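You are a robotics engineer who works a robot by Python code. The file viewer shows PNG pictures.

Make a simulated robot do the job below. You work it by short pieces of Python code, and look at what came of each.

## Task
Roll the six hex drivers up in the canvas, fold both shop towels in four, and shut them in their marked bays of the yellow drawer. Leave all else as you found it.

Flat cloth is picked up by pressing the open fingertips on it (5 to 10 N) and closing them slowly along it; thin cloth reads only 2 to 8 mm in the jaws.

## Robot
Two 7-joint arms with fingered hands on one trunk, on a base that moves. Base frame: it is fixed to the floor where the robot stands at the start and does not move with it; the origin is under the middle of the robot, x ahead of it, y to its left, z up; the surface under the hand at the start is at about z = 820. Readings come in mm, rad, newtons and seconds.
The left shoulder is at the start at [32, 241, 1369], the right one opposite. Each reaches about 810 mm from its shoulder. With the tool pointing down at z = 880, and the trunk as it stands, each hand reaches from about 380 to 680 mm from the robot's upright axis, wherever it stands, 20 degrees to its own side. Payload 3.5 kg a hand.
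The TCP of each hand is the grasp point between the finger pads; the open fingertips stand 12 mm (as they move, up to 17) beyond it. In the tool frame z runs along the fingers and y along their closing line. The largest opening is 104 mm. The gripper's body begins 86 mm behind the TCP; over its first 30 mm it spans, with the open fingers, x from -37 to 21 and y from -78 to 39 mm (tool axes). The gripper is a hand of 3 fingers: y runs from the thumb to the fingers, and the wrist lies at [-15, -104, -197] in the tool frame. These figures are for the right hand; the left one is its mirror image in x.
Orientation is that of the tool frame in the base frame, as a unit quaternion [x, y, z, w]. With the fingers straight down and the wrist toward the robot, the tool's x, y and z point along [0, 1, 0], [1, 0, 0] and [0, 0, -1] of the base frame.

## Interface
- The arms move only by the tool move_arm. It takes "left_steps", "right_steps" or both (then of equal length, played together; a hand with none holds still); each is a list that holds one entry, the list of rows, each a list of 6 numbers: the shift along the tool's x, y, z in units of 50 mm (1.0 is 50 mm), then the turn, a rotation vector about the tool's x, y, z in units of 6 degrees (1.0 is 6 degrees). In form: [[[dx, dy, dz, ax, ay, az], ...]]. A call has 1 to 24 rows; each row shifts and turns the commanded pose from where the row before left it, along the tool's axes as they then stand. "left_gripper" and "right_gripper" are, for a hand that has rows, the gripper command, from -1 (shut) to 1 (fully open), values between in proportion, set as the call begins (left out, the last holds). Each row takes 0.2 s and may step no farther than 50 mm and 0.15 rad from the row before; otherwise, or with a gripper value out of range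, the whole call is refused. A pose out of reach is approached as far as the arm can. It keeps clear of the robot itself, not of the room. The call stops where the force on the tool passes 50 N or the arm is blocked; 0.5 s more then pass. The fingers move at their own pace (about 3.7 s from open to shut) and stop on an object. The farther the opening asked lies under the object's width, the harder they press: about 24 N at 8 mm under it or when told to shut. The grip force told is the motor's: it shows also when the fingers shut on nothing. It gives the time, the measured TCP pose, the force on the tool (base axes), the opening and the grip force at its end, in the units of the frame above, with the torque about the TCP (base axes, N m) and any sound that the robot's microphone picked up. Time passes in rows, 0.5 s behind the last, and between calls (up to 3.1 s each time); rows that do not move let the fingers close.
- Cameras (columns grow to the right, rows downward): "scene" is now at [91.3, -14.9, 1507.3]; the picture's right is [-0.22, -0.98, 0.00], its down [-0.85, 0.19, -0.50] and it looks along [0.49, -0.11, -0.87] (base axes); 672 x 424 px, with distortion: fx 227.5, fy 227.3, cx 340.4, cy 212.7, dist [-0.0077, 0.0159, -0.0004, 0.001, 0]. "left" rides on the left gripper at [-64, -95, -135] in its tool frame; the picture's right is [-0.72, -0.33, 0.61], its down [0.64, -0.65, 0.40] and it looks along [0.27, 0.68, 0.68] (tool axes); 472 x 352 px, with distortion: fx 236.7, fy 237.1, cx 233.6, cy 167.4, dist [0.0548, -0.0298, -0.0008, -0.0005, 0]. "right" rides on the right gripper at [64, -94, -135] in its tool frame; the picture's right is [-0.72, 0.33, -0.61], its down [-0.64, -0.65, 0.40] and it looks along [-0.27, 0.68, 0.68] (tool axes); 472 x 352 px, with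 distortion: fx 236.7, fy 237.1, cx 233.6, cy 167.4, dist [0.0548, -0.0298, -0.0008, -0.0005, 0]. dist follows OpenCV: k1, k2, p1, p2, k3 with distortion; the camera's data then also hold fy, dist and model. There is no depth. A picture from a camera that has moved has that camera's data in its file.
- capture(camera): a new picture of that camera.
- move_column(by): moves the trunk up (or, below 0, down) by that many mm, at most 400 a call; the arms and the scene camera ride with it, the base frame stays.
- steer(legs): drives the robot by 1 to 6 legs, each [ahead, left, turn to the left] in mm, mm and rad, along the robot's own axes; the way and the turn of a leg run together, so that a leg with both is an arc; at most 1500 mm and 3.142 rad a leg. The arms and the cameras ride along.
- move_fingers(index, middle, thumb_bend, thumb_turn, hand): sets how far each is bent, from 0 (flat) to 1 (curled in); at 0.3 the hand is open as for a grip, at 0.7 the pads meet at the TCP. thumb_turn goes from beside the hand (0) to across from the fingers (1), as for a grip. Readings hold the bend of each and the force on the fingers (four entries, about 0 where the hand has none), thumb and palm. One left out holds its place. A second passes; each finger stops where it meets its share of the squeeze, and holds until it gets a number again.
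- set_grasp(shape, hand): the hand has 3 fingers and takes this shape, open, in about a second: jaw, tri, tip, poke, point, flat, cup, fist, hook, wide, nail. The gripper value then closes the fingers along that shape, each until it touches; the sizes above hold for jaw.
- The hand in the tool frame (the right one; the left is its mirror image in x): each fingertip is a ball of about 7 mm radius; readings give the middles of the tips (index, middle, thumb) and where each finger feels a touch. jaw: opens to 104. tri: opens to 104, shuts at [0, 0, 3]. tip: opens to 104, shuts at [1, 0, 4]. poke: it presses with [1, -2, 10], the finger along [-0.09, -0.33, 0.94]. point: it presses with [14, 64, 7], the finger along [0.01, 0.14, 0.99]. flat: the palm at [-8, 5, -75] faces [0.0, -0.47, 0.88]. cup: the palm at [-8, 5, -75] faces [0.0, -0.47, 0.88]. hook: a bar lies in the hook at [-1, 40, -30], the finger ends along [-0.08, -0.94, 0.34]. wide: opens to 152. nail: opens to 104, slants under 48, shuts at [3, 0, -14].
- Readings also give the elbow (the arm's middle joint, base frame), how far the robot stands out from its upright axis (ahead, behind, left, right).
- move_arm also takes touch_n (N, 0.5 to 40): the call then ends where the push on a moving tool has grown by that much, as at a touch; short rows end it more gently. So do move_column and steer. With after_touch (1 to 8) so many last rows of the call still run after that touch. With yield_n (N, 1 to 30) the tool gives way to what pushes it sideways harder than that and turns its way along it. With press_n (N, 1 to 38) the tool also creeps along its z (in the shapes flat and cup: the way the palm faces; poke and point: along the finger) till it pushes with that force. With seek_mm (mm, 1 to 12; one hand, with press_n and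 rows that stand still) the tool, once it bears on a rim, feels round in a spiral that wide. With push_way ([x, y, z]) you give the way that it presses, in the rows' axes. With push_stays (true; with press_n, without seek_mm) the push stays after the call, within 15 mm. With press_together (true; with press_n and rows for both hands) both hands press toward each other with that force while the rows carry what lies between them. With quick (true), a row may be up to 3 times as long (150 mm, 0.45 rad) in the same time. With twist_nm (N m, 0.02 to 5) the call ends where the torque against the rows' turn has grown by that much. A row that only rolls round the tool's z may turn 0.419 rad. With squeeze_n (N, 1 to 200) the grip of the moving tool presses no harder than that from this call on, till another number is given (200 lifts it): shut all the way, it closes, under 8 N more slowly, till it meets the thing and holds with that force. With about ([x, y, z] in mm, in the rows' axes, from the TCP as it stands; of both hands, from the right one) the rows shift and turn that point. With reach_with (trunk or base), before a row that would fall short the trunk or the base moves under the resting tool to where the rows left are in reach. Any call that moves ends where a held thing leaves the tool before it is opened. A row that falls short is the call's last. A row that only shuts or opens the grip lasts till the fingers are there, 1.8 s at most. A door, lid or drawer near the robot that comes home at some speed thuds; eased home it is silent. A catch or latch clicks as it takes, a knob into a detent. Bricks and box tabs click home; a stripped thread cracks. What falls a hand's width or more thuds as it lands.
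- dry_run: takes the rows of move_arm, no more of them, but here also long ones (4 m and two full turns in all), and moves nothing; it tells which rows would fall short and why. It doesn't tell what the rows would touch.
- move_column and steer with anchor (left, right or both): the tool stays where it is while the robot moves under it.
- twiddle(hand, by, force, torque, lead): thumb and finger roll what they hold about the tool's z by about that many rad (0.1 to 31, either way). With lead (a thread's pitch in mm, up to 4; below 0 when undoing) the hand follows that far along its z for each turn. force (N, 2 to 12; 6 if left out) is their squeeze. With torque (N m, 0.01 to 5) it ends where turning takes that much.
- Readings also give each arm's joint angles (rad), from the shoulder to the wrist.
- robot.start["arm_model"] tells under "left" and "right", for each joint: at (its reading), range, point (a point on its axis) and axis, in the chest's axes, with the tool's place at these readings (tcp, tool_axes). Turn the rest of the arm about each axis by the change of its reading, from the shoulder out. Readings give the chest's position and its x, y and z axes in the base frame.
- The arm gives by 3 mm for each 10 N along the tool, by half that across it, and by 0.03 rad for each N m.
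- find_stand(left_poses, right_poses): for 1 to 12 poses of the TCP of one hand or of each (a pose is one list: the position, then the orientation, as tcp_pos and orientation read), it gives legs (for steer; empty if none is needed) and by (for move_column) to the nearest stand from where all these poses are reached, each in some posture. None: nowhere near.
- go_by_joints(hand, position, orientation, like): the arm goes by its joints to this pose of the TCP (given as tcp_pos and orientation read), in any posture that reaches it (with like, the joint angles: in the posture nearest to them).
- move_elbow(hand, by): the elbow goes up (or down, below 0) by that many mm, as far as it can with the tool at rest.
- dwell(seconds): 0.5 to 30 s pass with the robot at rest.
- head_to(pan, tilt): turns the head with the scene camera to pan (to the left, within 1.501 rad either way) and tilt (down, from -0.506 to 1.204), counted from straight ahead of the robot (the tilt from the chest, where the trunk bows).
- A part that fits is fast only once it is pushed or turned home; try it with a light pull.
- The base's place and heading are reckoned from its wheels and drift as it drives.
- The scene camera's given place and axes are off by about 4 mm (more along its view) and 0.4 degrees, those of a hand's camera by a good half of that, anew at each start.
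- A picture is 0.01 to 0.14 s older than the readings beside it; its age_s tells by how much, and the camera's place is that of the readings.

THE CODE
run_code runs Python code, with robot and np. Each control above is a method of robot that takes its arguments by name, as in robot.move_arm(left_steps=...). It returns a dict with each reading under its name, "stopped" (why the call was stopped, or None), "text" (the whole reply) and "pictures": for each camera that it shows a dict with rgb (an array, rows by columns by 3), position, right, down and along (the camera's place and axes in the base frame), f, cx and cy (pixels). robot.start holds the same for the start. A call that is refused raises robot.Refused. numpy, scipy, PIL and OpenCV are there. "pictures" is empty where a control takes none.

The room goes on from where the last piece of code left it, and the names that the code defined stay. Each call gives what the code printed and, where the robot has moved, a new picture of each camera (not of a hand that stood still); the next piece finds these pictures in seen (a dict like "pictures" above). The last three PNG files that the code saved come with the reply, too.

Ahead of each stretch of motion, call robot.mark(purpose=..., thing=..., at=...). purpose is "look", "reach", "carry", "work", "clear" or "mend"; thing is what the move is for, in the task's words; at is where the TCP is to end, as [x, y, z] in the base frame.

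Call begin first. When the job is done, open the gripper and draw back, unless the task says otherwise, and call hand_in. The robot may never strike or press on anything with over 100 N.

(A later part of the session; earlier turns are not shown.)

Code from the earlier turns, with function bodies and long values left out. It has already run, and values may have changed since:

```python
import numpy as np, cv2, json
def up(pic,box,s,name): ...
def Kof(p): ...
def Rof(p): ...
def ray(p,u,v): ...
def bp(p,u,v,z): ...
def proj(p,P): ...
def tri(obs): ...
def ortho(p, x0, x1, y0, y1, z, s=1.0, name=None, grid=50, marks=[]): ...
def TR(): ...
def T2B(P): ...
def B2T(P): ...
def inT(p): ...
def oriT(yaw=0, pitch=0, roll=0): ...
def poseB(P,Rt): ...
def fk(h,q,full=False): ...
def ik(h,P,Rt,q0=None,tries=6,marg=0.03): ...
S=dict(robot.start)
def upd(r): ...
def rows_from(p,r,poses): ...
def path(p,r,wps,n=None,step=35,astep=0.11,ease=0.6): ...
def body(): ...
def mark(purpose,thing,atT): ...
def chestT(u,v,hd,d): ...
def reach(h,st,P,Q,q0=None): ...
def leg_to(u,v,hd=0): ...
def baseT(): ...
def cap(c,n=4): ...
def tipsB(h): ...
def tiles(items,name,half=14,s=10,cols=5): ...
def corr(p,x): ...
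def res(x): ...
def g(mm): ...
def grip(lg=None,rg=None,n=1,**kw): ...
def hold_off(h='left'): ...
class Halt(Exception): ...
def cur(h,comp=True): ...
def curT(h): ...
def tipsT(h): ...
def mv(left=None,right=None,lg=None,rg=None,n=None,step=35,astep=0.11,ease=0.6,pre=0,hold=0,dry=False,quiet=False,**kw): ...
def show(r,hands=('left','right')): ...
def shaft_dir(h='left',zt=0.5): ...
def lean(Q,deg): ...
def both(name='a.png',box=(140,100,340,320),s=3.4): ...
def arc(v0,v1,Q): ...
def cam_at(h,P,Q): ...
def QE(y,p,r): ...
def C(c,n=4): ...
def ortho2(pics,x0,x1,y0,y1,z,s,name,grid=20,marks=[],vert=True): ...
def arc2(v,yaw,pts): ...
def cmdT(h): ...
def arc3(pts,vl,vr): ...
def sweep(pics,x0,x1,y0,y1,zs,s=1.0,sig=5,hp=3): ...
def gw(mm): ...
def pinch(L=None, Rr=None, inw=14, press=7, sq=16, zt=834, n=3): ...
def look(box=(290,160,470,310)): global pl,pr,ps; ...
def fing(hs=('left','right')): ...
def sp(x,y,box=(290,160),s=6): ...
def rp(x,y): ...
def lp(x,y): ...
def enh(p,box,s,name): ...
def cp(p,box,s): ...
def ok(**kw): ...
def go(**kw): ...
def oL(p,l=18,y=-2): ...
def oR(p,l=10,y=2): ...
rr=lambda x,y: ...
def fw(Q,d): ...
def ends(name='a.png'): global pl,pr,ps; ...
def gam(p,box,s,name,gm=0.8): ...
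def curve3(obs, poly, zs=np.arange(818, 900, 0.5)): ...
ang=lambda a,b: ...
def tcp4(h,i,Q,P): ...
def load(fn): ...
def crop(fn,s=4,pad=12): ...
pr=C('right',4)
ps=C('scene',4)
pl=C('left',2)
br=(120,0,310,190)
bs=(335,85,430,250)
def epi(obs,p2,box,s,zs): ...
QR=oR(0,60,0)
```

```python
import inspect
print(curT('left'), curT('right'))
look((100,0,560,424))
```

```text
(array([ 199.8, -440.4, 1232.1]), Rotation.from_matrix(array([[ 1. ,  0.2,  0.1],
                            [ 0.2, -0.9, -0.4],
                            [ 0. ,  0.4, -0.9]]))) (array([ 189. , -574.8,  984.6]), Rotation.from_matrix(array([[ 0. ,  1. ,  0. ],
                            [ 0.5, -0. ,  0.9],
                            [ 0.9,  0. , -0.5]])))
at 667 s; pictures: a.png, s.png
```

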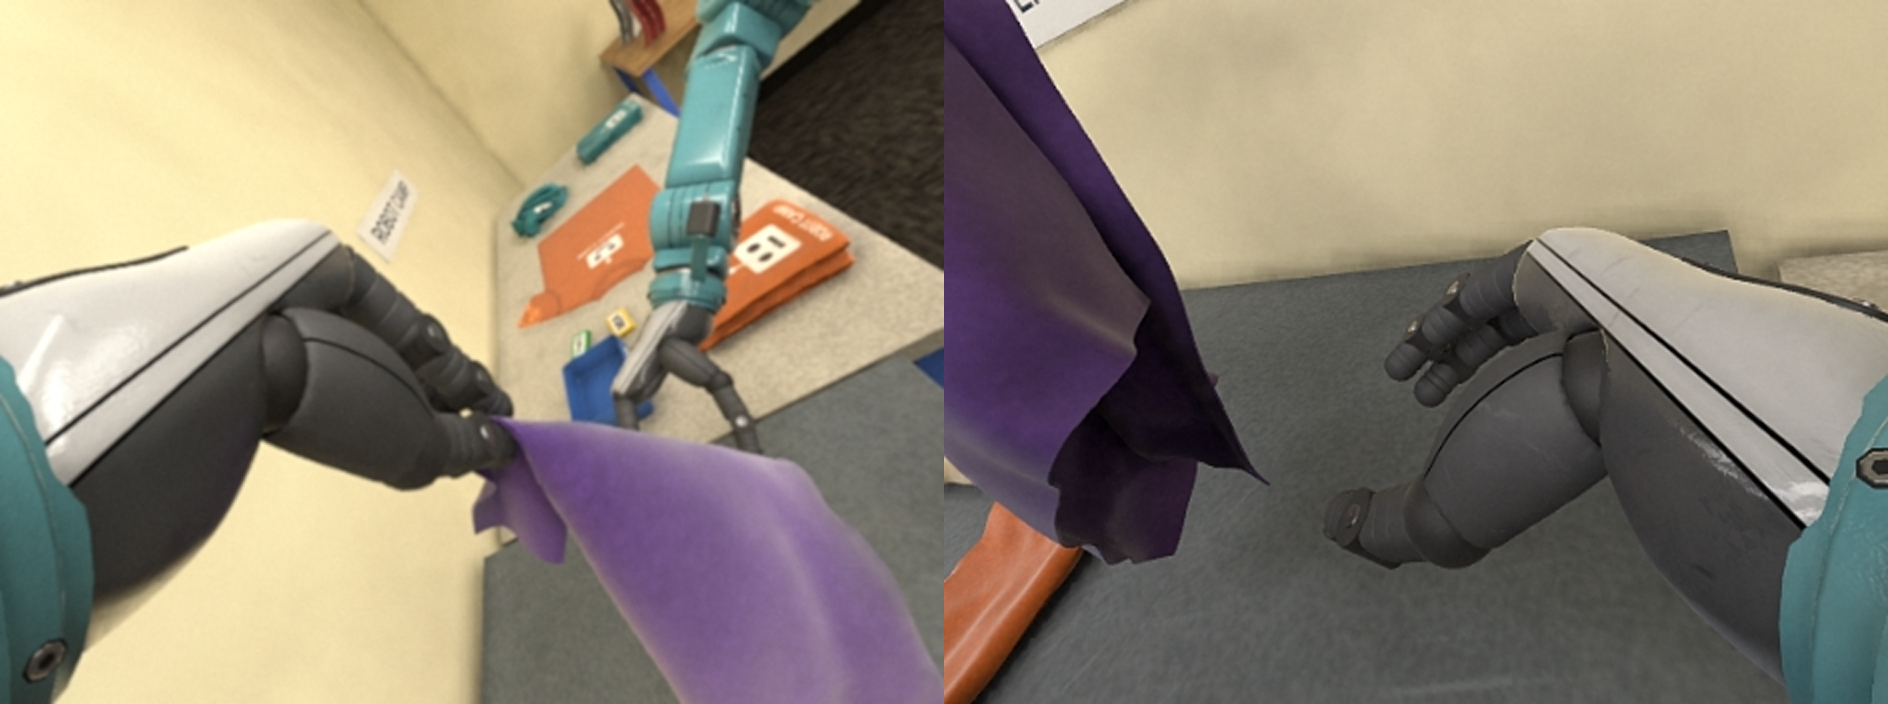

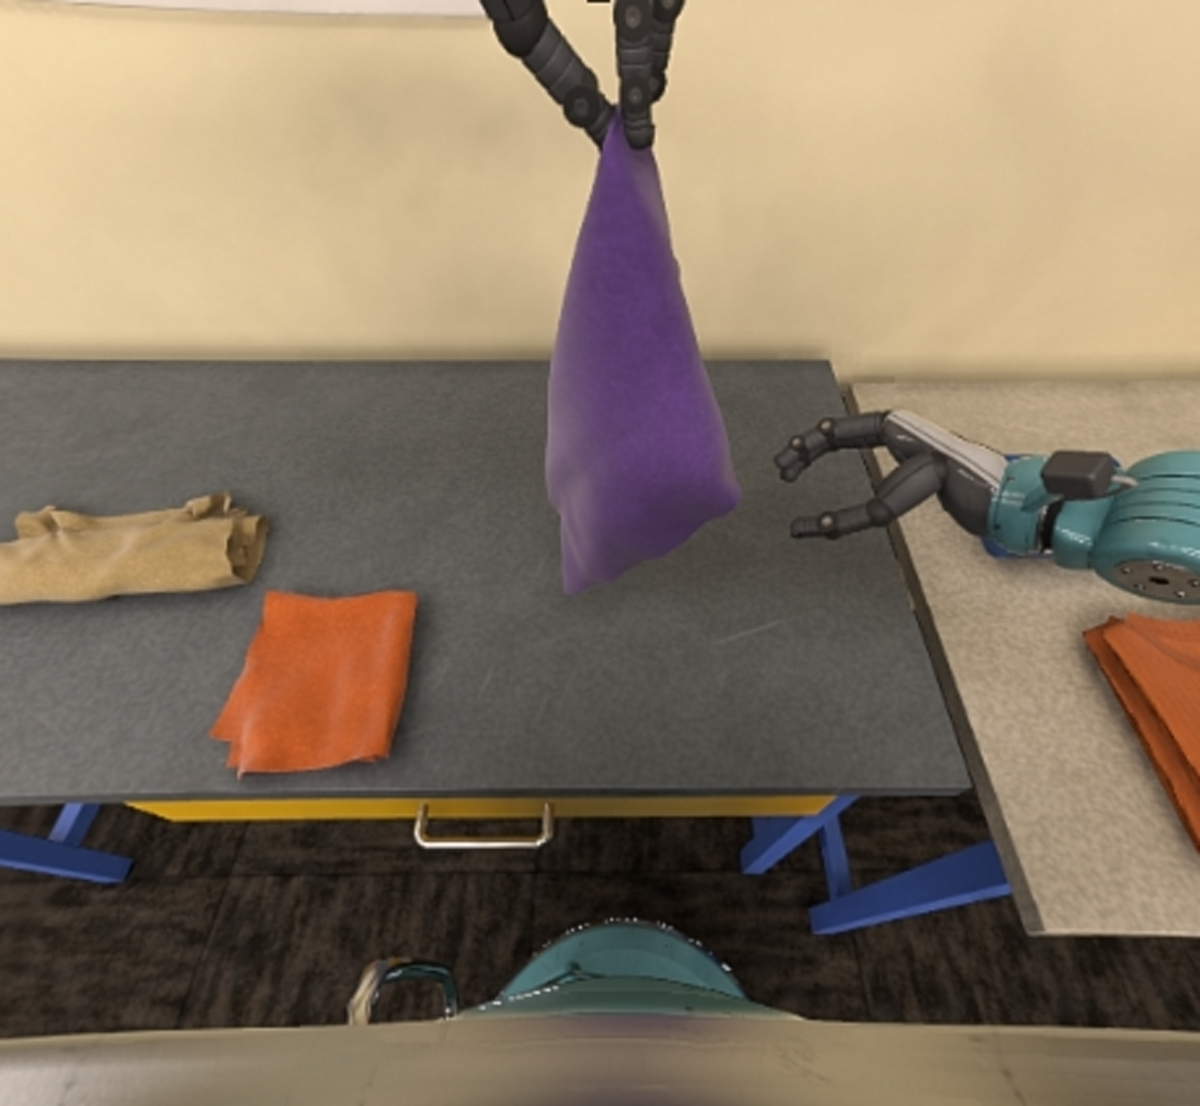

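```python
pr_a=pr; ps_a=ps; pl_a=pl
o=rp(1270,484); print(pr['position'])
d=ray(*o); G=curT('left')[0]
for t in range(180,330,15):
    X=pr['position']+d*t; print(t,X.round(0),np.linalg.norm(X-G).round(0), proj(ps,X)[0].round(0))
# Cb
s=1200/460
print(tri([rp(1148,302),(ps,100+740/s,497/s)]))
print(tri([rp(1175,553),(ps,100+568/s,593/s)]),tri([rp(1105,560),(ps,100+568/s,593/s)]))
gam(pr,(0,100,240,310),5,'b.png',0.55)
print(S['right_fingertips'],S['left_fingertips'])
```

```text
[  93.  -660.6 1110.9]
180 [ 158. -542.  992.] 264.0 [391. 198.]
195 [ 163. -532.  983.] 268.0 [385. 199.]
210 [ 168. -522.  973.] 274.0 [379. 200.]
225 [ 174. -512.  963.] 280.0 [374. 201.]
240 [ 179. -502.  953.] 287.0 [368. 202.]
255 [ 185. -492.  943.] 294.0 [363. 203.]
270 [ 190. -482.  933.] 302.0 [358. 204.]
285 [ 195. -472.  923.] 310.0 [353. 204.]
300 [ 201. -462.  913.] 319.0 [349. 205.]
315 [ 206. -452.  904.] 329.0 [344. 206.]
(array([ 157.7, -522.2, 1046.1]), [[-7.1, 35.2], [2.3, -12.0]])
(array([ 164. , -387.8,  877.9]), [[-0.1, 1.2], [-0.1, -0.6]]) (array([ 139.3, -392. ,  918.5]), [[-0.2, 2.1], [-0.2, -0.9]])
[[5.9, 32.3, 3.8], [-10.8, 32.0, 3.8], [-0.3, -32.5, 2.3]] [[-7.2, 2.0, 4.6], [12.6, 0.4, 4.3], [-0.4, -9.7, 4.1]]
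at 667 s; pictures: b.png
```

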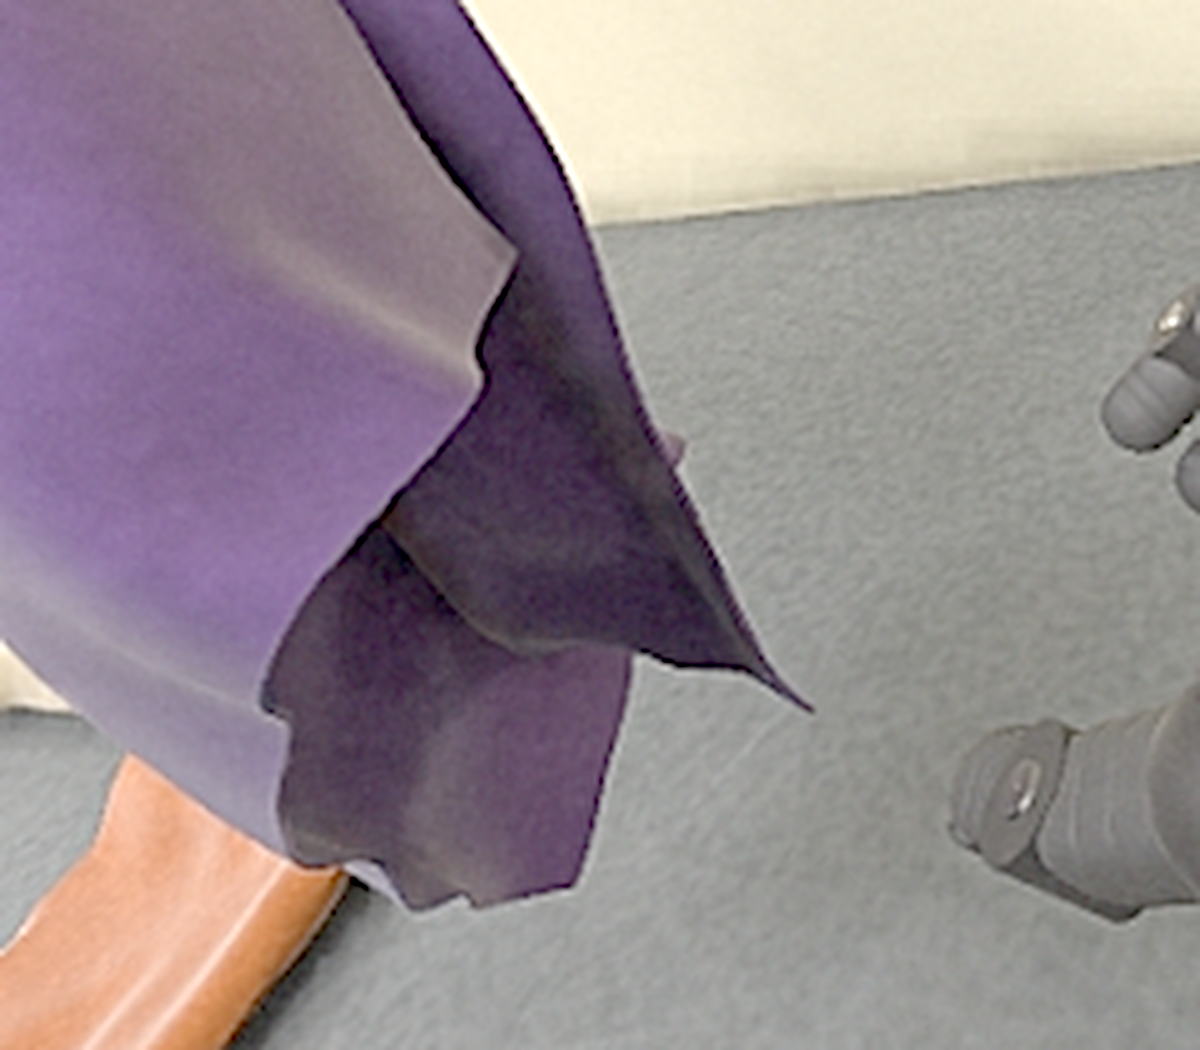

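```python
mark('reach','purple shop towel corner',[185,-480,955])
go(right=[([183,-532,965],oR(0,70,0))],n=5)
look((100,0,560,424))
gam(pr,(60,120,300,330),5,'b.png',0.55)
```

```text
R [ 182.1 -530.9  965.2] ypr [-0.   0.1 70.3] F [3.  0.7 3.6] gap 48.5 grip 0.0 q [0.8, 1.09, -1.16, 2.09, 0.61, -0.13, 1.8]
at 669 s; pictures: scene, right, a.png, s.png, b.png
```

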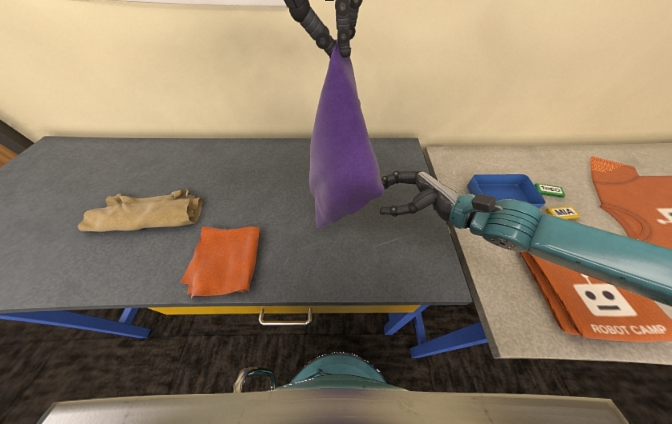

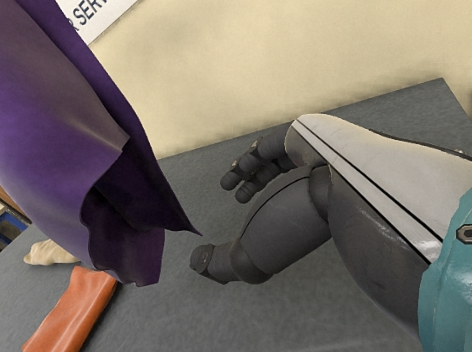

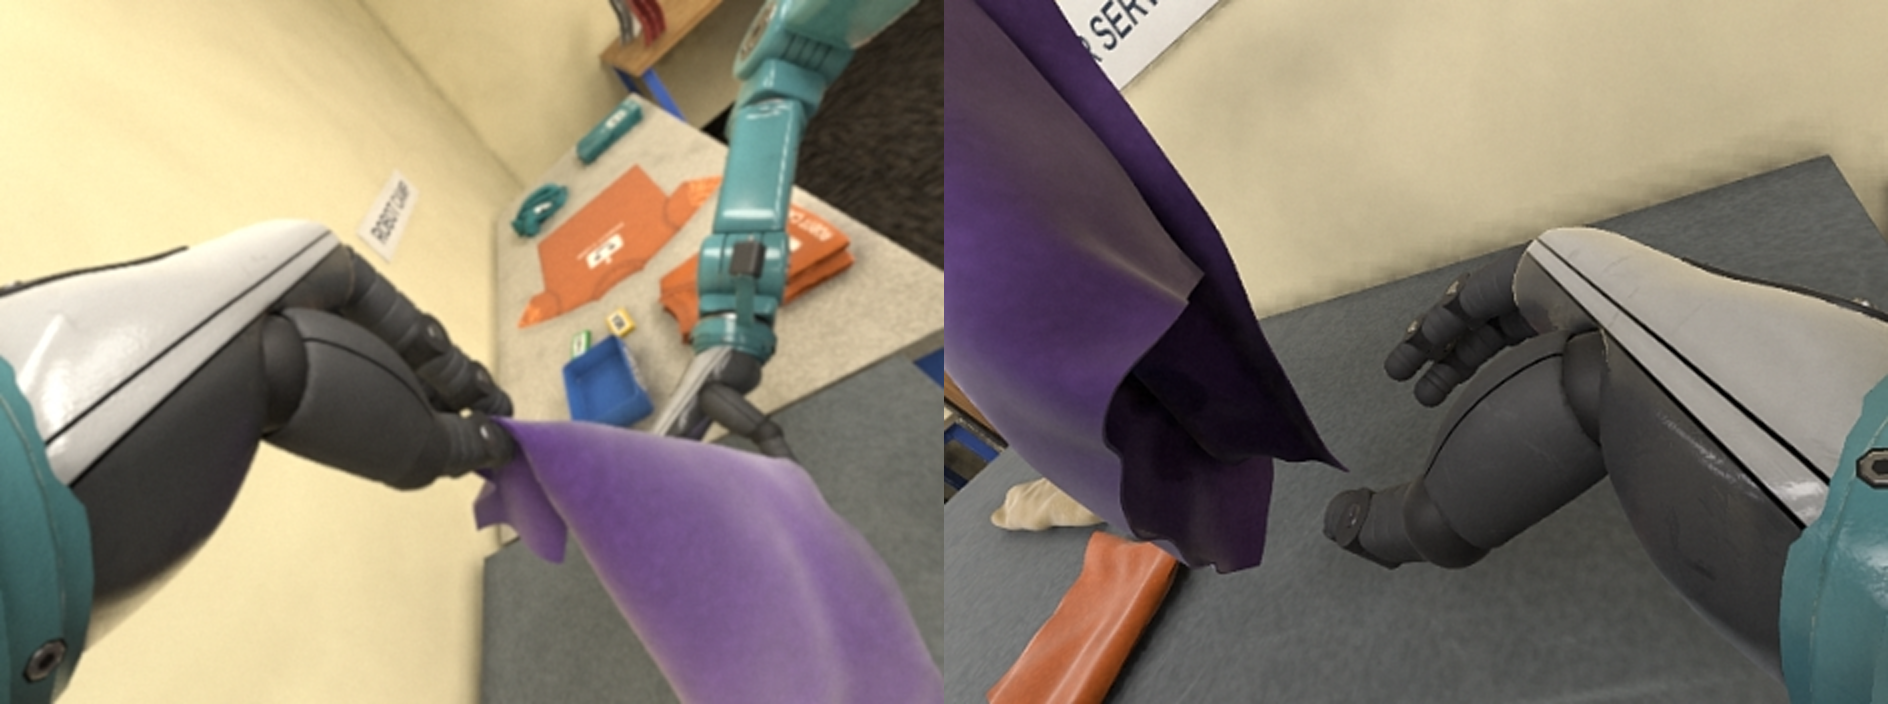

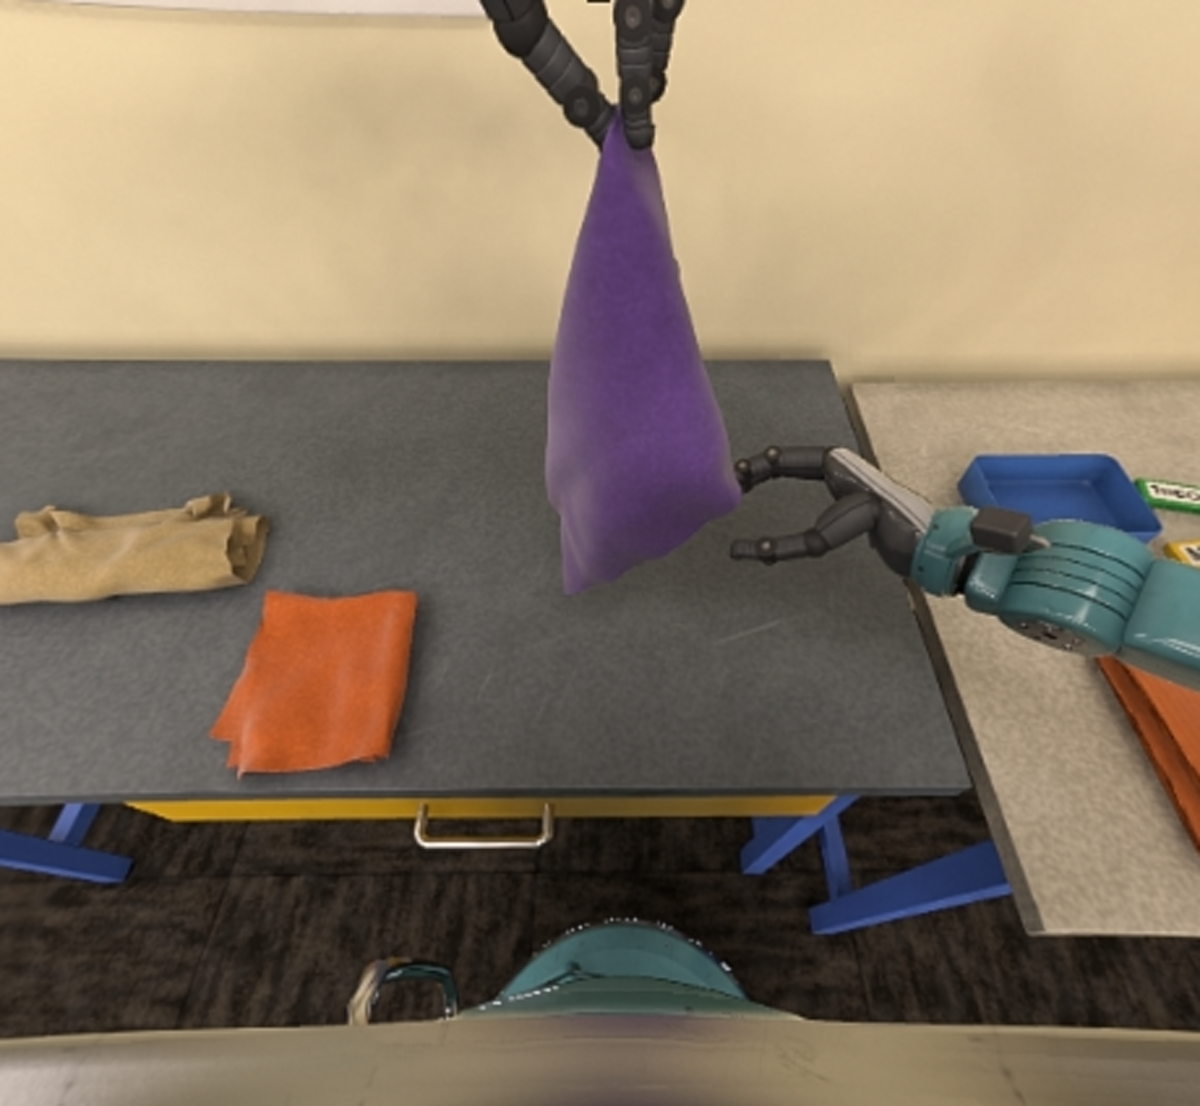

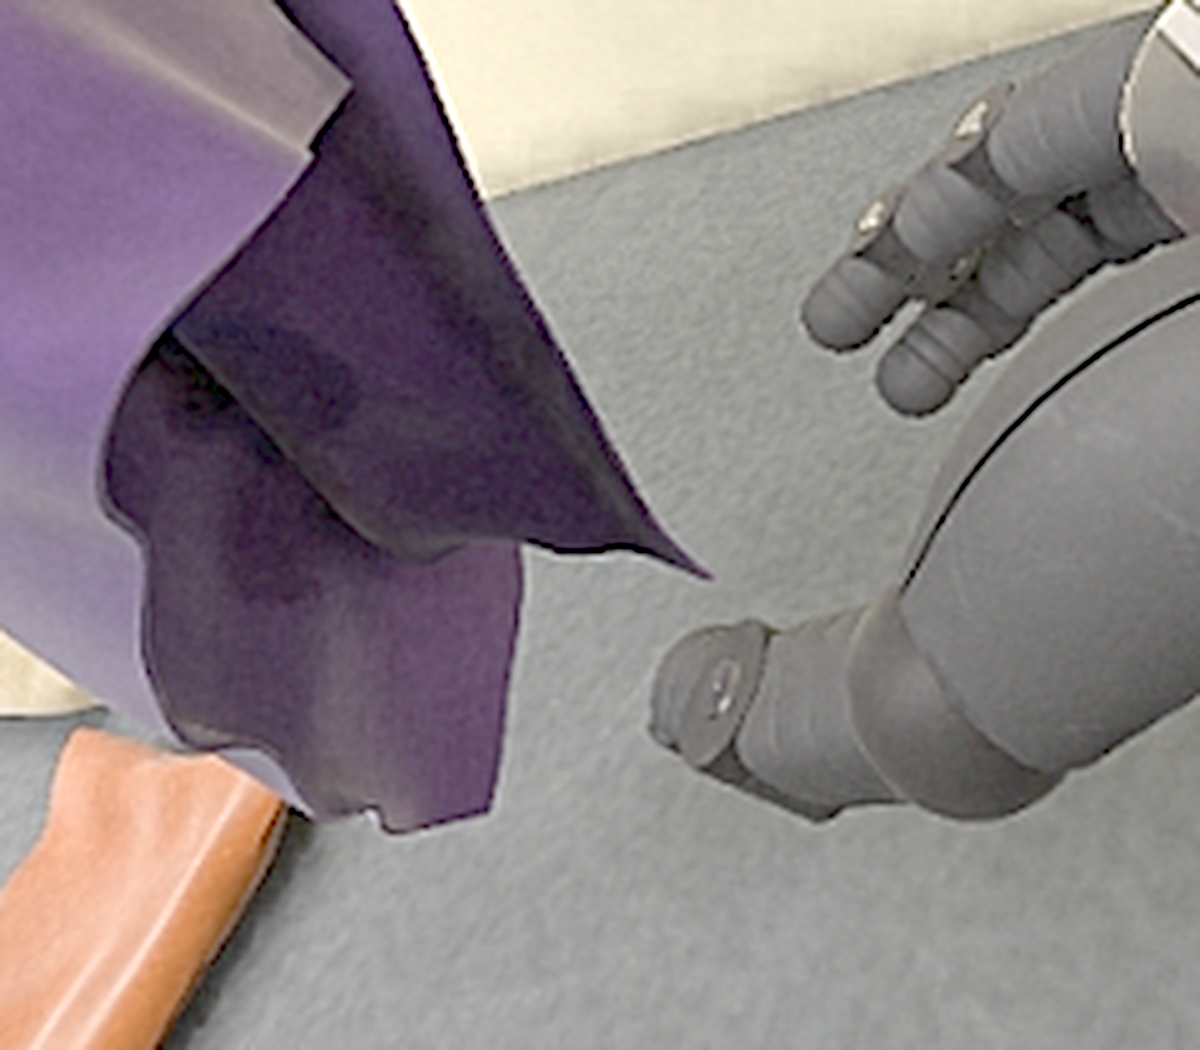

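```python
def A_(x,y): return (pr_a,(x+.5)/5-.5,100+(y+.5)/5-.5)
def B_(x,y): return (pr,60+(x+.5)/5-.5,120+(y+.5)/5-.5)
print('tip',tri([A_(815,713),B_(712,578)]))
print('kink',tri([A_(748,668),B_(645,550)]))
print('k2',tri([A_(675,665),B_(565,553)]))
print('k3',tri([A_(520,653),B_(420,558)]))
print('Cb',tri([A_(517,253),B_(352,85)]))
print('Cb2',tri([A_(478,350),B_(312,148)]))
print('Cd',tri([A_(577,885),B_(490,810)]))
print(pr['position'])
```

```text
tip (array([ 190.7, -479.3,  930.8]), [[-0.4, 0.0], [0.4, -0.0]])
kink (array([ 204.4, -444.9,  922.1]), [[0.4, -0.0], [-0.4, 0.0]])
k2 (array([ 198. , -432.1,  930.3]), [[-0.1, 0.0], [0.1, -0.0]])
k3 (array([ 192.9, -391.3,  936.6]), [[1.0, -0.2], [-0.9, 0.2]])
Cb (array([ 209.3, -466.8, 1038.2]), [[-0.3, 0.0], [0.3, -0.0]])
Cb2 (array([ 179.3, -493.2, 1041.2]), [[-0.3, 0.0], [0.3, -0.1]])
Cd (array([ 163.8, -389.8,  880.9]), [[-0.3, 0.1], [0.3, -0.1]])
[  86.8 -638.3 1074.2]
at 669 s; pictures: none, as the robot has not moved
```

```python
go(right=[([194,-500,950],oR(0,78,0)),([197,-465,946],oR(0,80,0))],n=6)
look((200,60,500,330))
gam(pr,(60,120,300,330),5,'b.png',0.55)
```

```text
R [ 197.8 -465.2  947.5] ypr [-0.1 -0.1 79.7] F [3.7 0.5 3.2] gap 48.5 grip 0.1 q [0.64, 0.8, -1.03, 1.92, 0.54, -0.09, 1.76]
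at 672 s; pictures: scene, right, a.png, s.png, b.png
```

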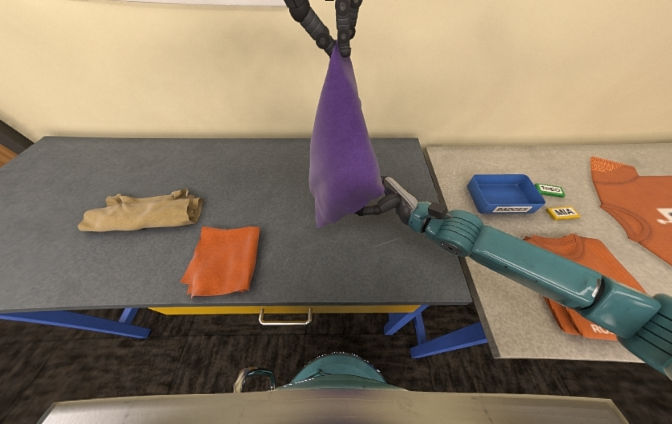

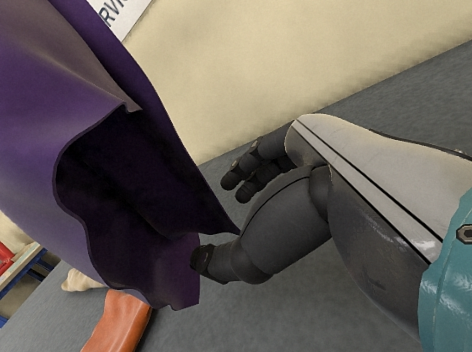

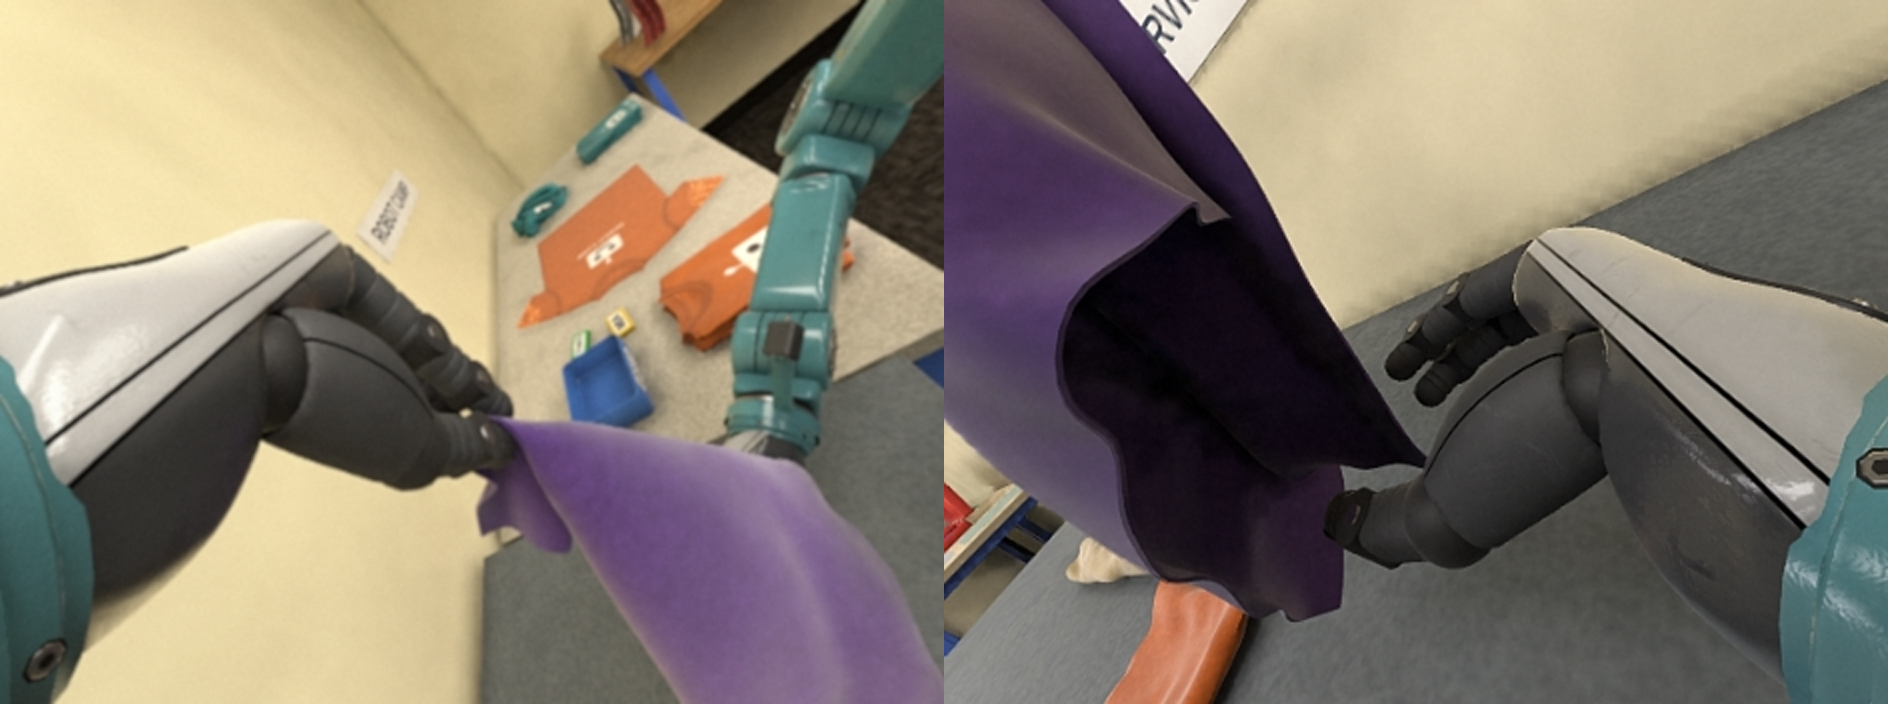

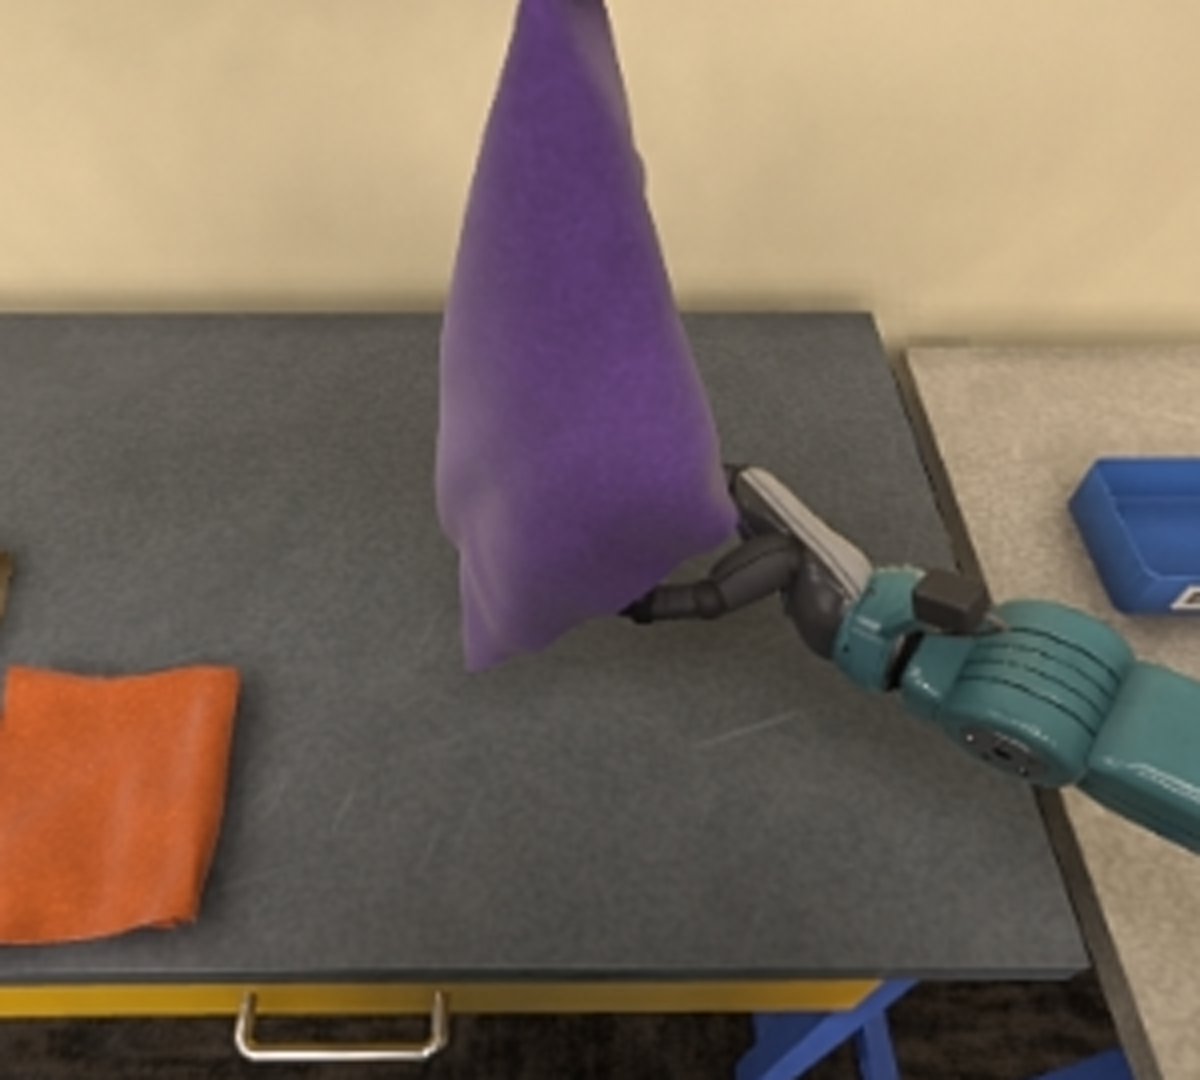

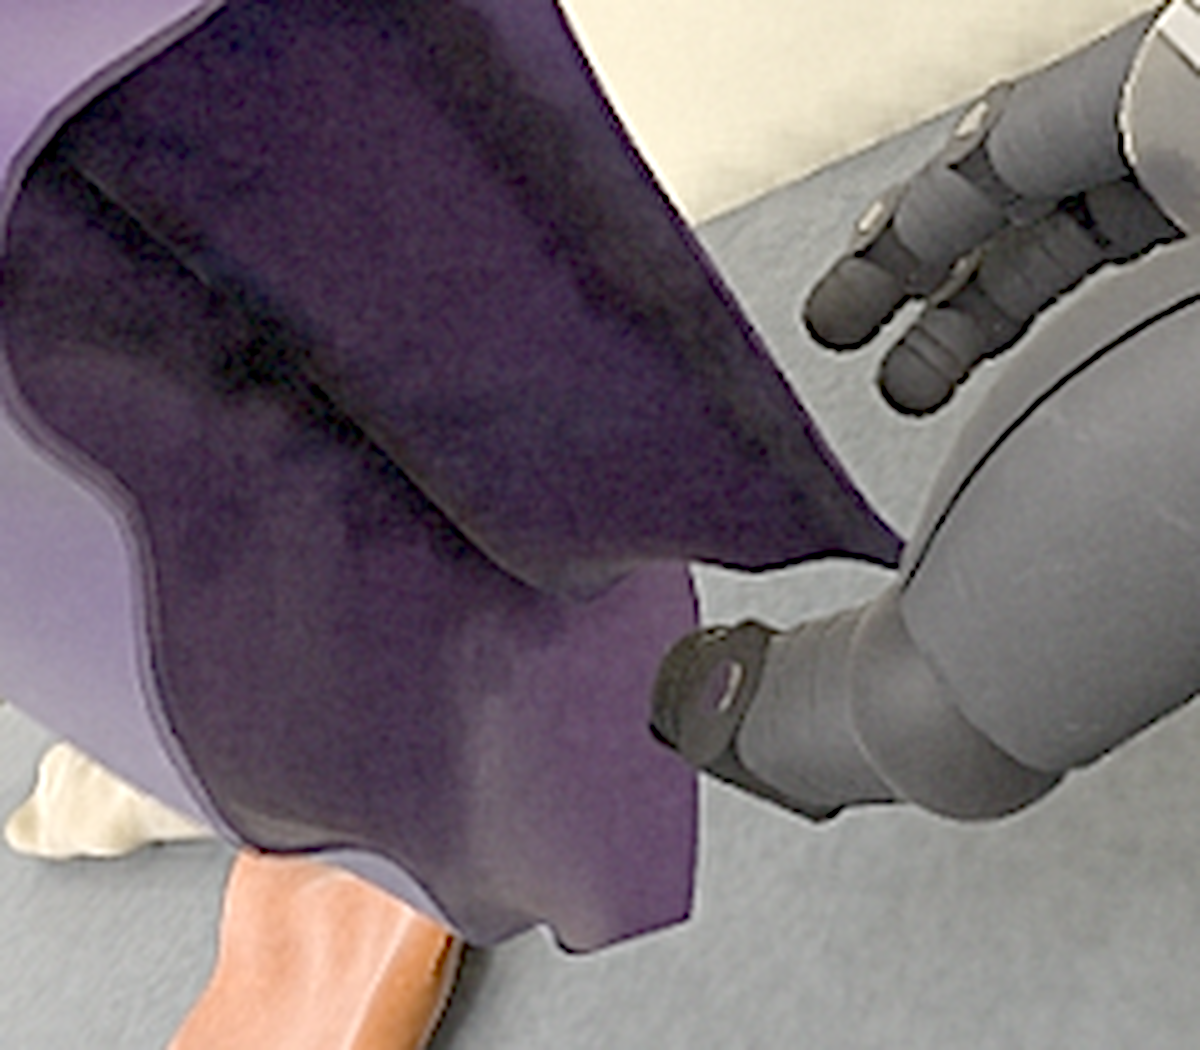

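```python
P,Q=curT('right')
for t in ([6,0,4],[-11,0,4],[0,0,3]):
    X=P+Q.apply(t); print(X.round(0),((proj(pr,X)[0]-[60,120]+.5)*5).round(0))
poly=[A_(815,713),A_(740,610),A_(680,480),A_(630,360),A_(590,230)]
for x,y in((880,520),(820,440),(760,340),(700,240)):
    print(curve3(B_(x,y),poly,zs=np.arange(915,1020,0.5)))
poly=[A_(815,713),A_(748,668),A_(675,665),A_(635,655),A_(580,645),A_(520,653)]
for x,y in((880,560),(820,552),(755,570),(690,560)):
    print(curve3(B_(x,y),poly,zs=np.arange(905,960,0.5)))
```

```text
[ 198. -460.  953.] [783. 466.]
[ 198. -463.  936.] [865. 532.]
[ 198. -462.  947.] [817. 488.]
(array([ 198.6, -466.9,  937. ]), 0.0)
(array([ 196.3, -472.4,  957. ]), 0.0)
(array([ 198.7, -474.9,  974.5]), 0.06)
(array([ 200.2, -477.9,  991. ]), 0.07)
(array([ 196.3, -463.1,  931. ]), 0.06)
(array([ 196.2, -453.5,  935. ]), 0.06)
(array([ 196.2, -437.1,  933.5]), 0.0)
(array([ 192. , -432.7,  943. ]), 0.02)
at 672 s; pictures: none, as the robot has not moved
```

```python
mv(right=[([197,-456,950],oR(0,80,0))],rg=-1,n=3,hold=6,squeeze_n=14)
print(S['right_fingertips'])
look((200,60,500,330))
gam(pr,(60,120,300,330),5,'b.png',0.55)
```

```text
R [ 197.3 -455.7  950.2] ypr [ 0.3 -0.1 80.2] F [3.6 0.7 3.6] gap 0.0 grip 0.0 q [0.64, 0.77, -1.03, 1.92, 0.54, -0.1, 1.75]
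[[5.7, 6.9, 4.7], [-10.7, 2.0, 5.4], [0.2, -8.2, 3.5]]
at 675 s; pictures: scene, right, a.png, s.png, b.png
```

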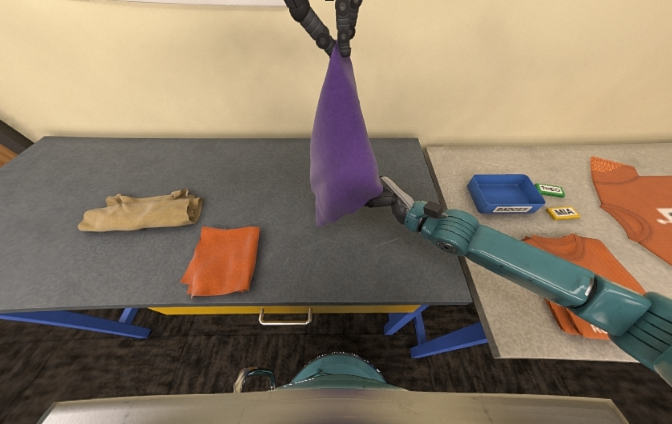

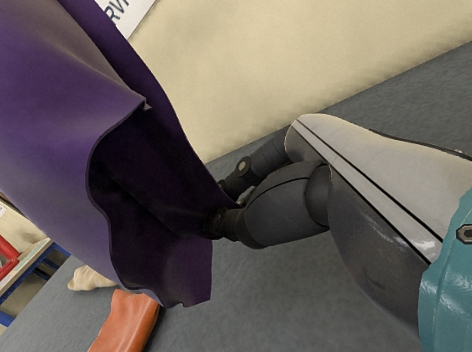

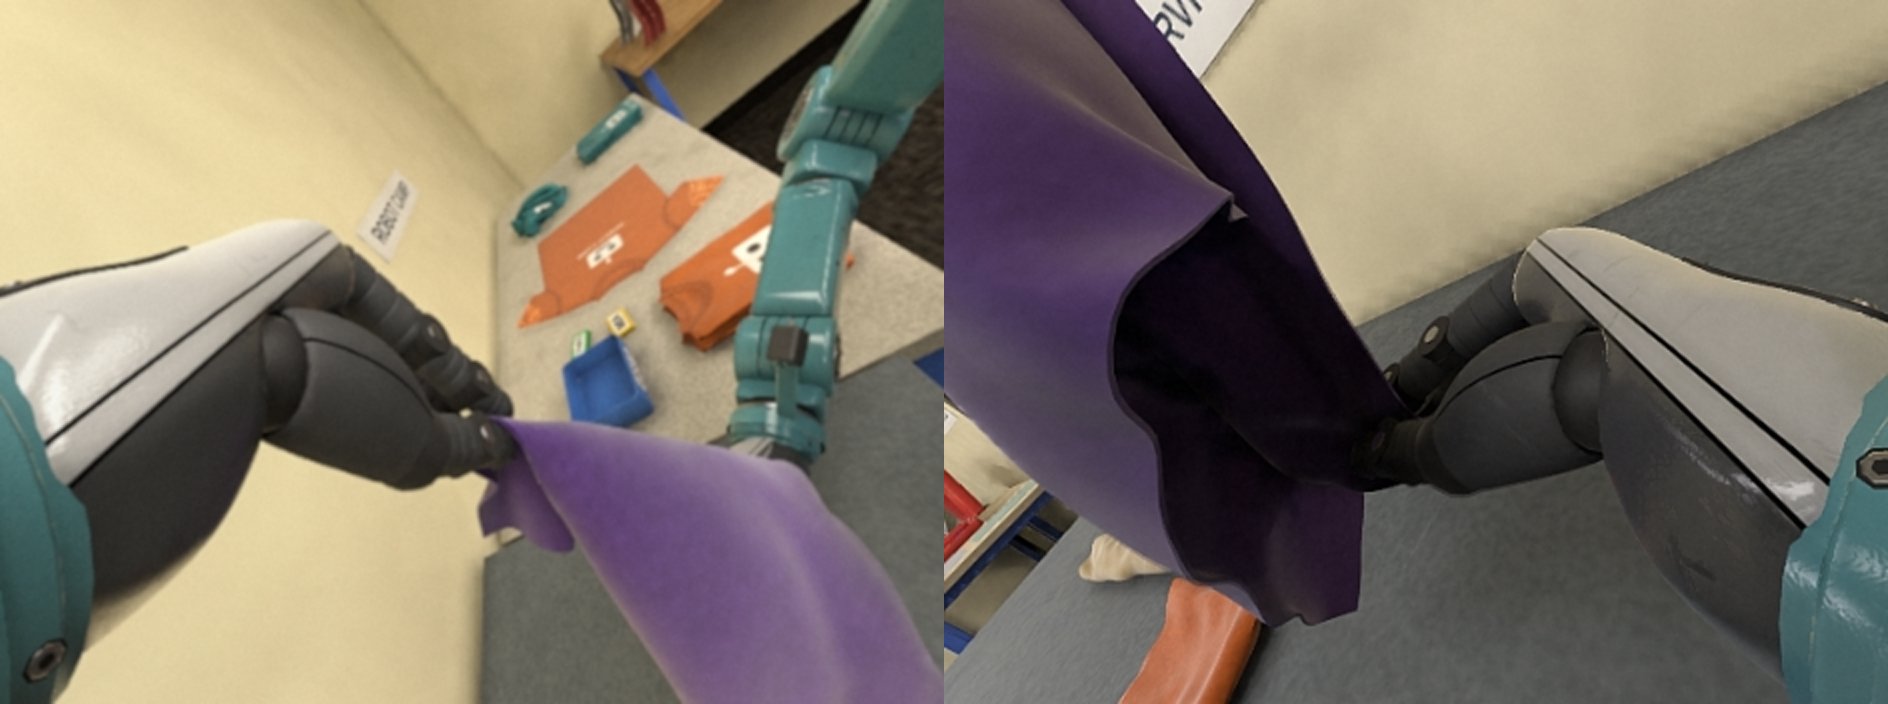

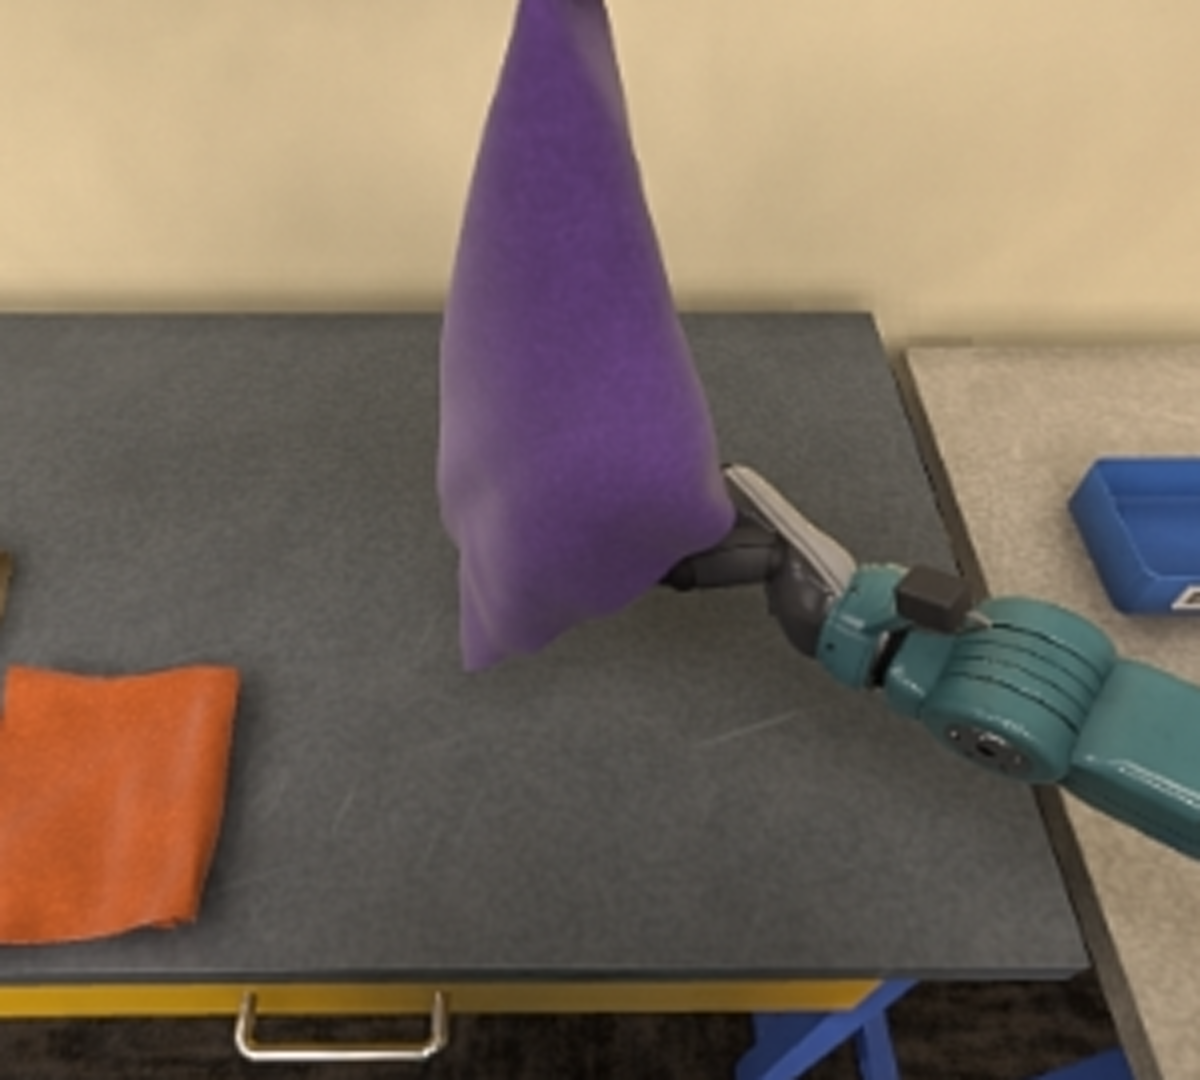

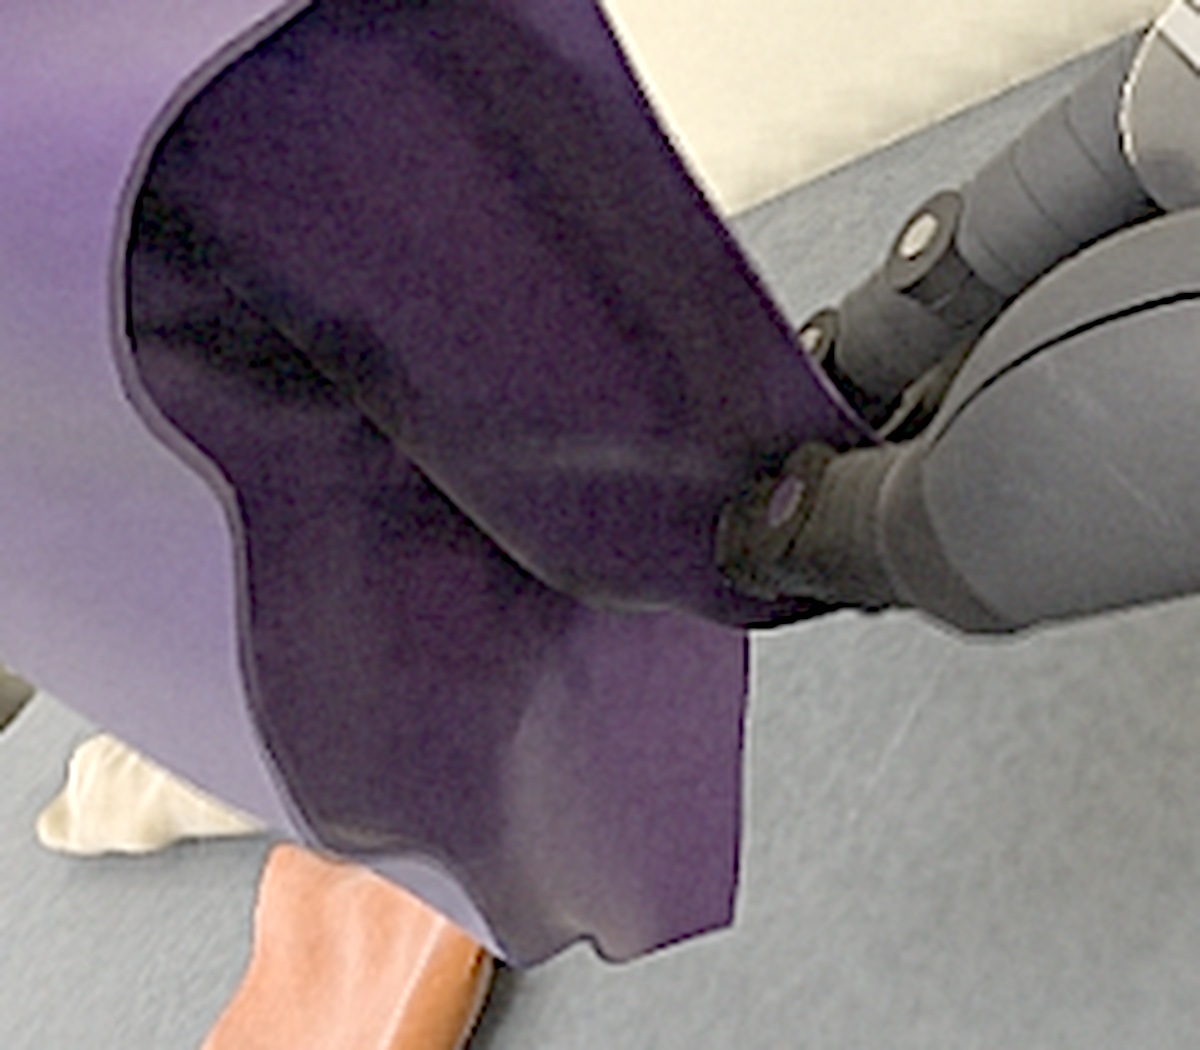

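```python
mark('work','purple shop towel',[200,-555,1200])
go(left=[([200,-360,1220],oriT(-60,-15,0)),([200,-295,1200],oriT(-50,-10,0))],right=[([200,-550,1060],oR(0,70,0)),([200,-555,1200],oR(0,55,0))],n=12)
print(S['right_fingertips'])
look((140,0,540,300))
```

```text
L [ 199.8 -294.2 1199.6] ypr [-49.6 -10.   -0. ] F [ 0.2 -0.9 -0.5] gap 0.0 grip 14.1 q [2.41, 0.94, -1.83, 1.94, 1.95, -0.91, 0.15]
R [ 200.3 -554.5 1200.3] ypr [-0.2  0.3 54.9] F [2.2 1.4 1.7] gap 0.0 grip 13.4 q [2.0, 1.16, -1.54, 2.15, 1.59, -0.7, 1.46]
[[10.5, 4.3, 5.4], [-10.9, -2.7, 3.1], [1.9, -7.5, 3.9]]
at 678 s; pictures: scene, right, left, a.png, s.png
```

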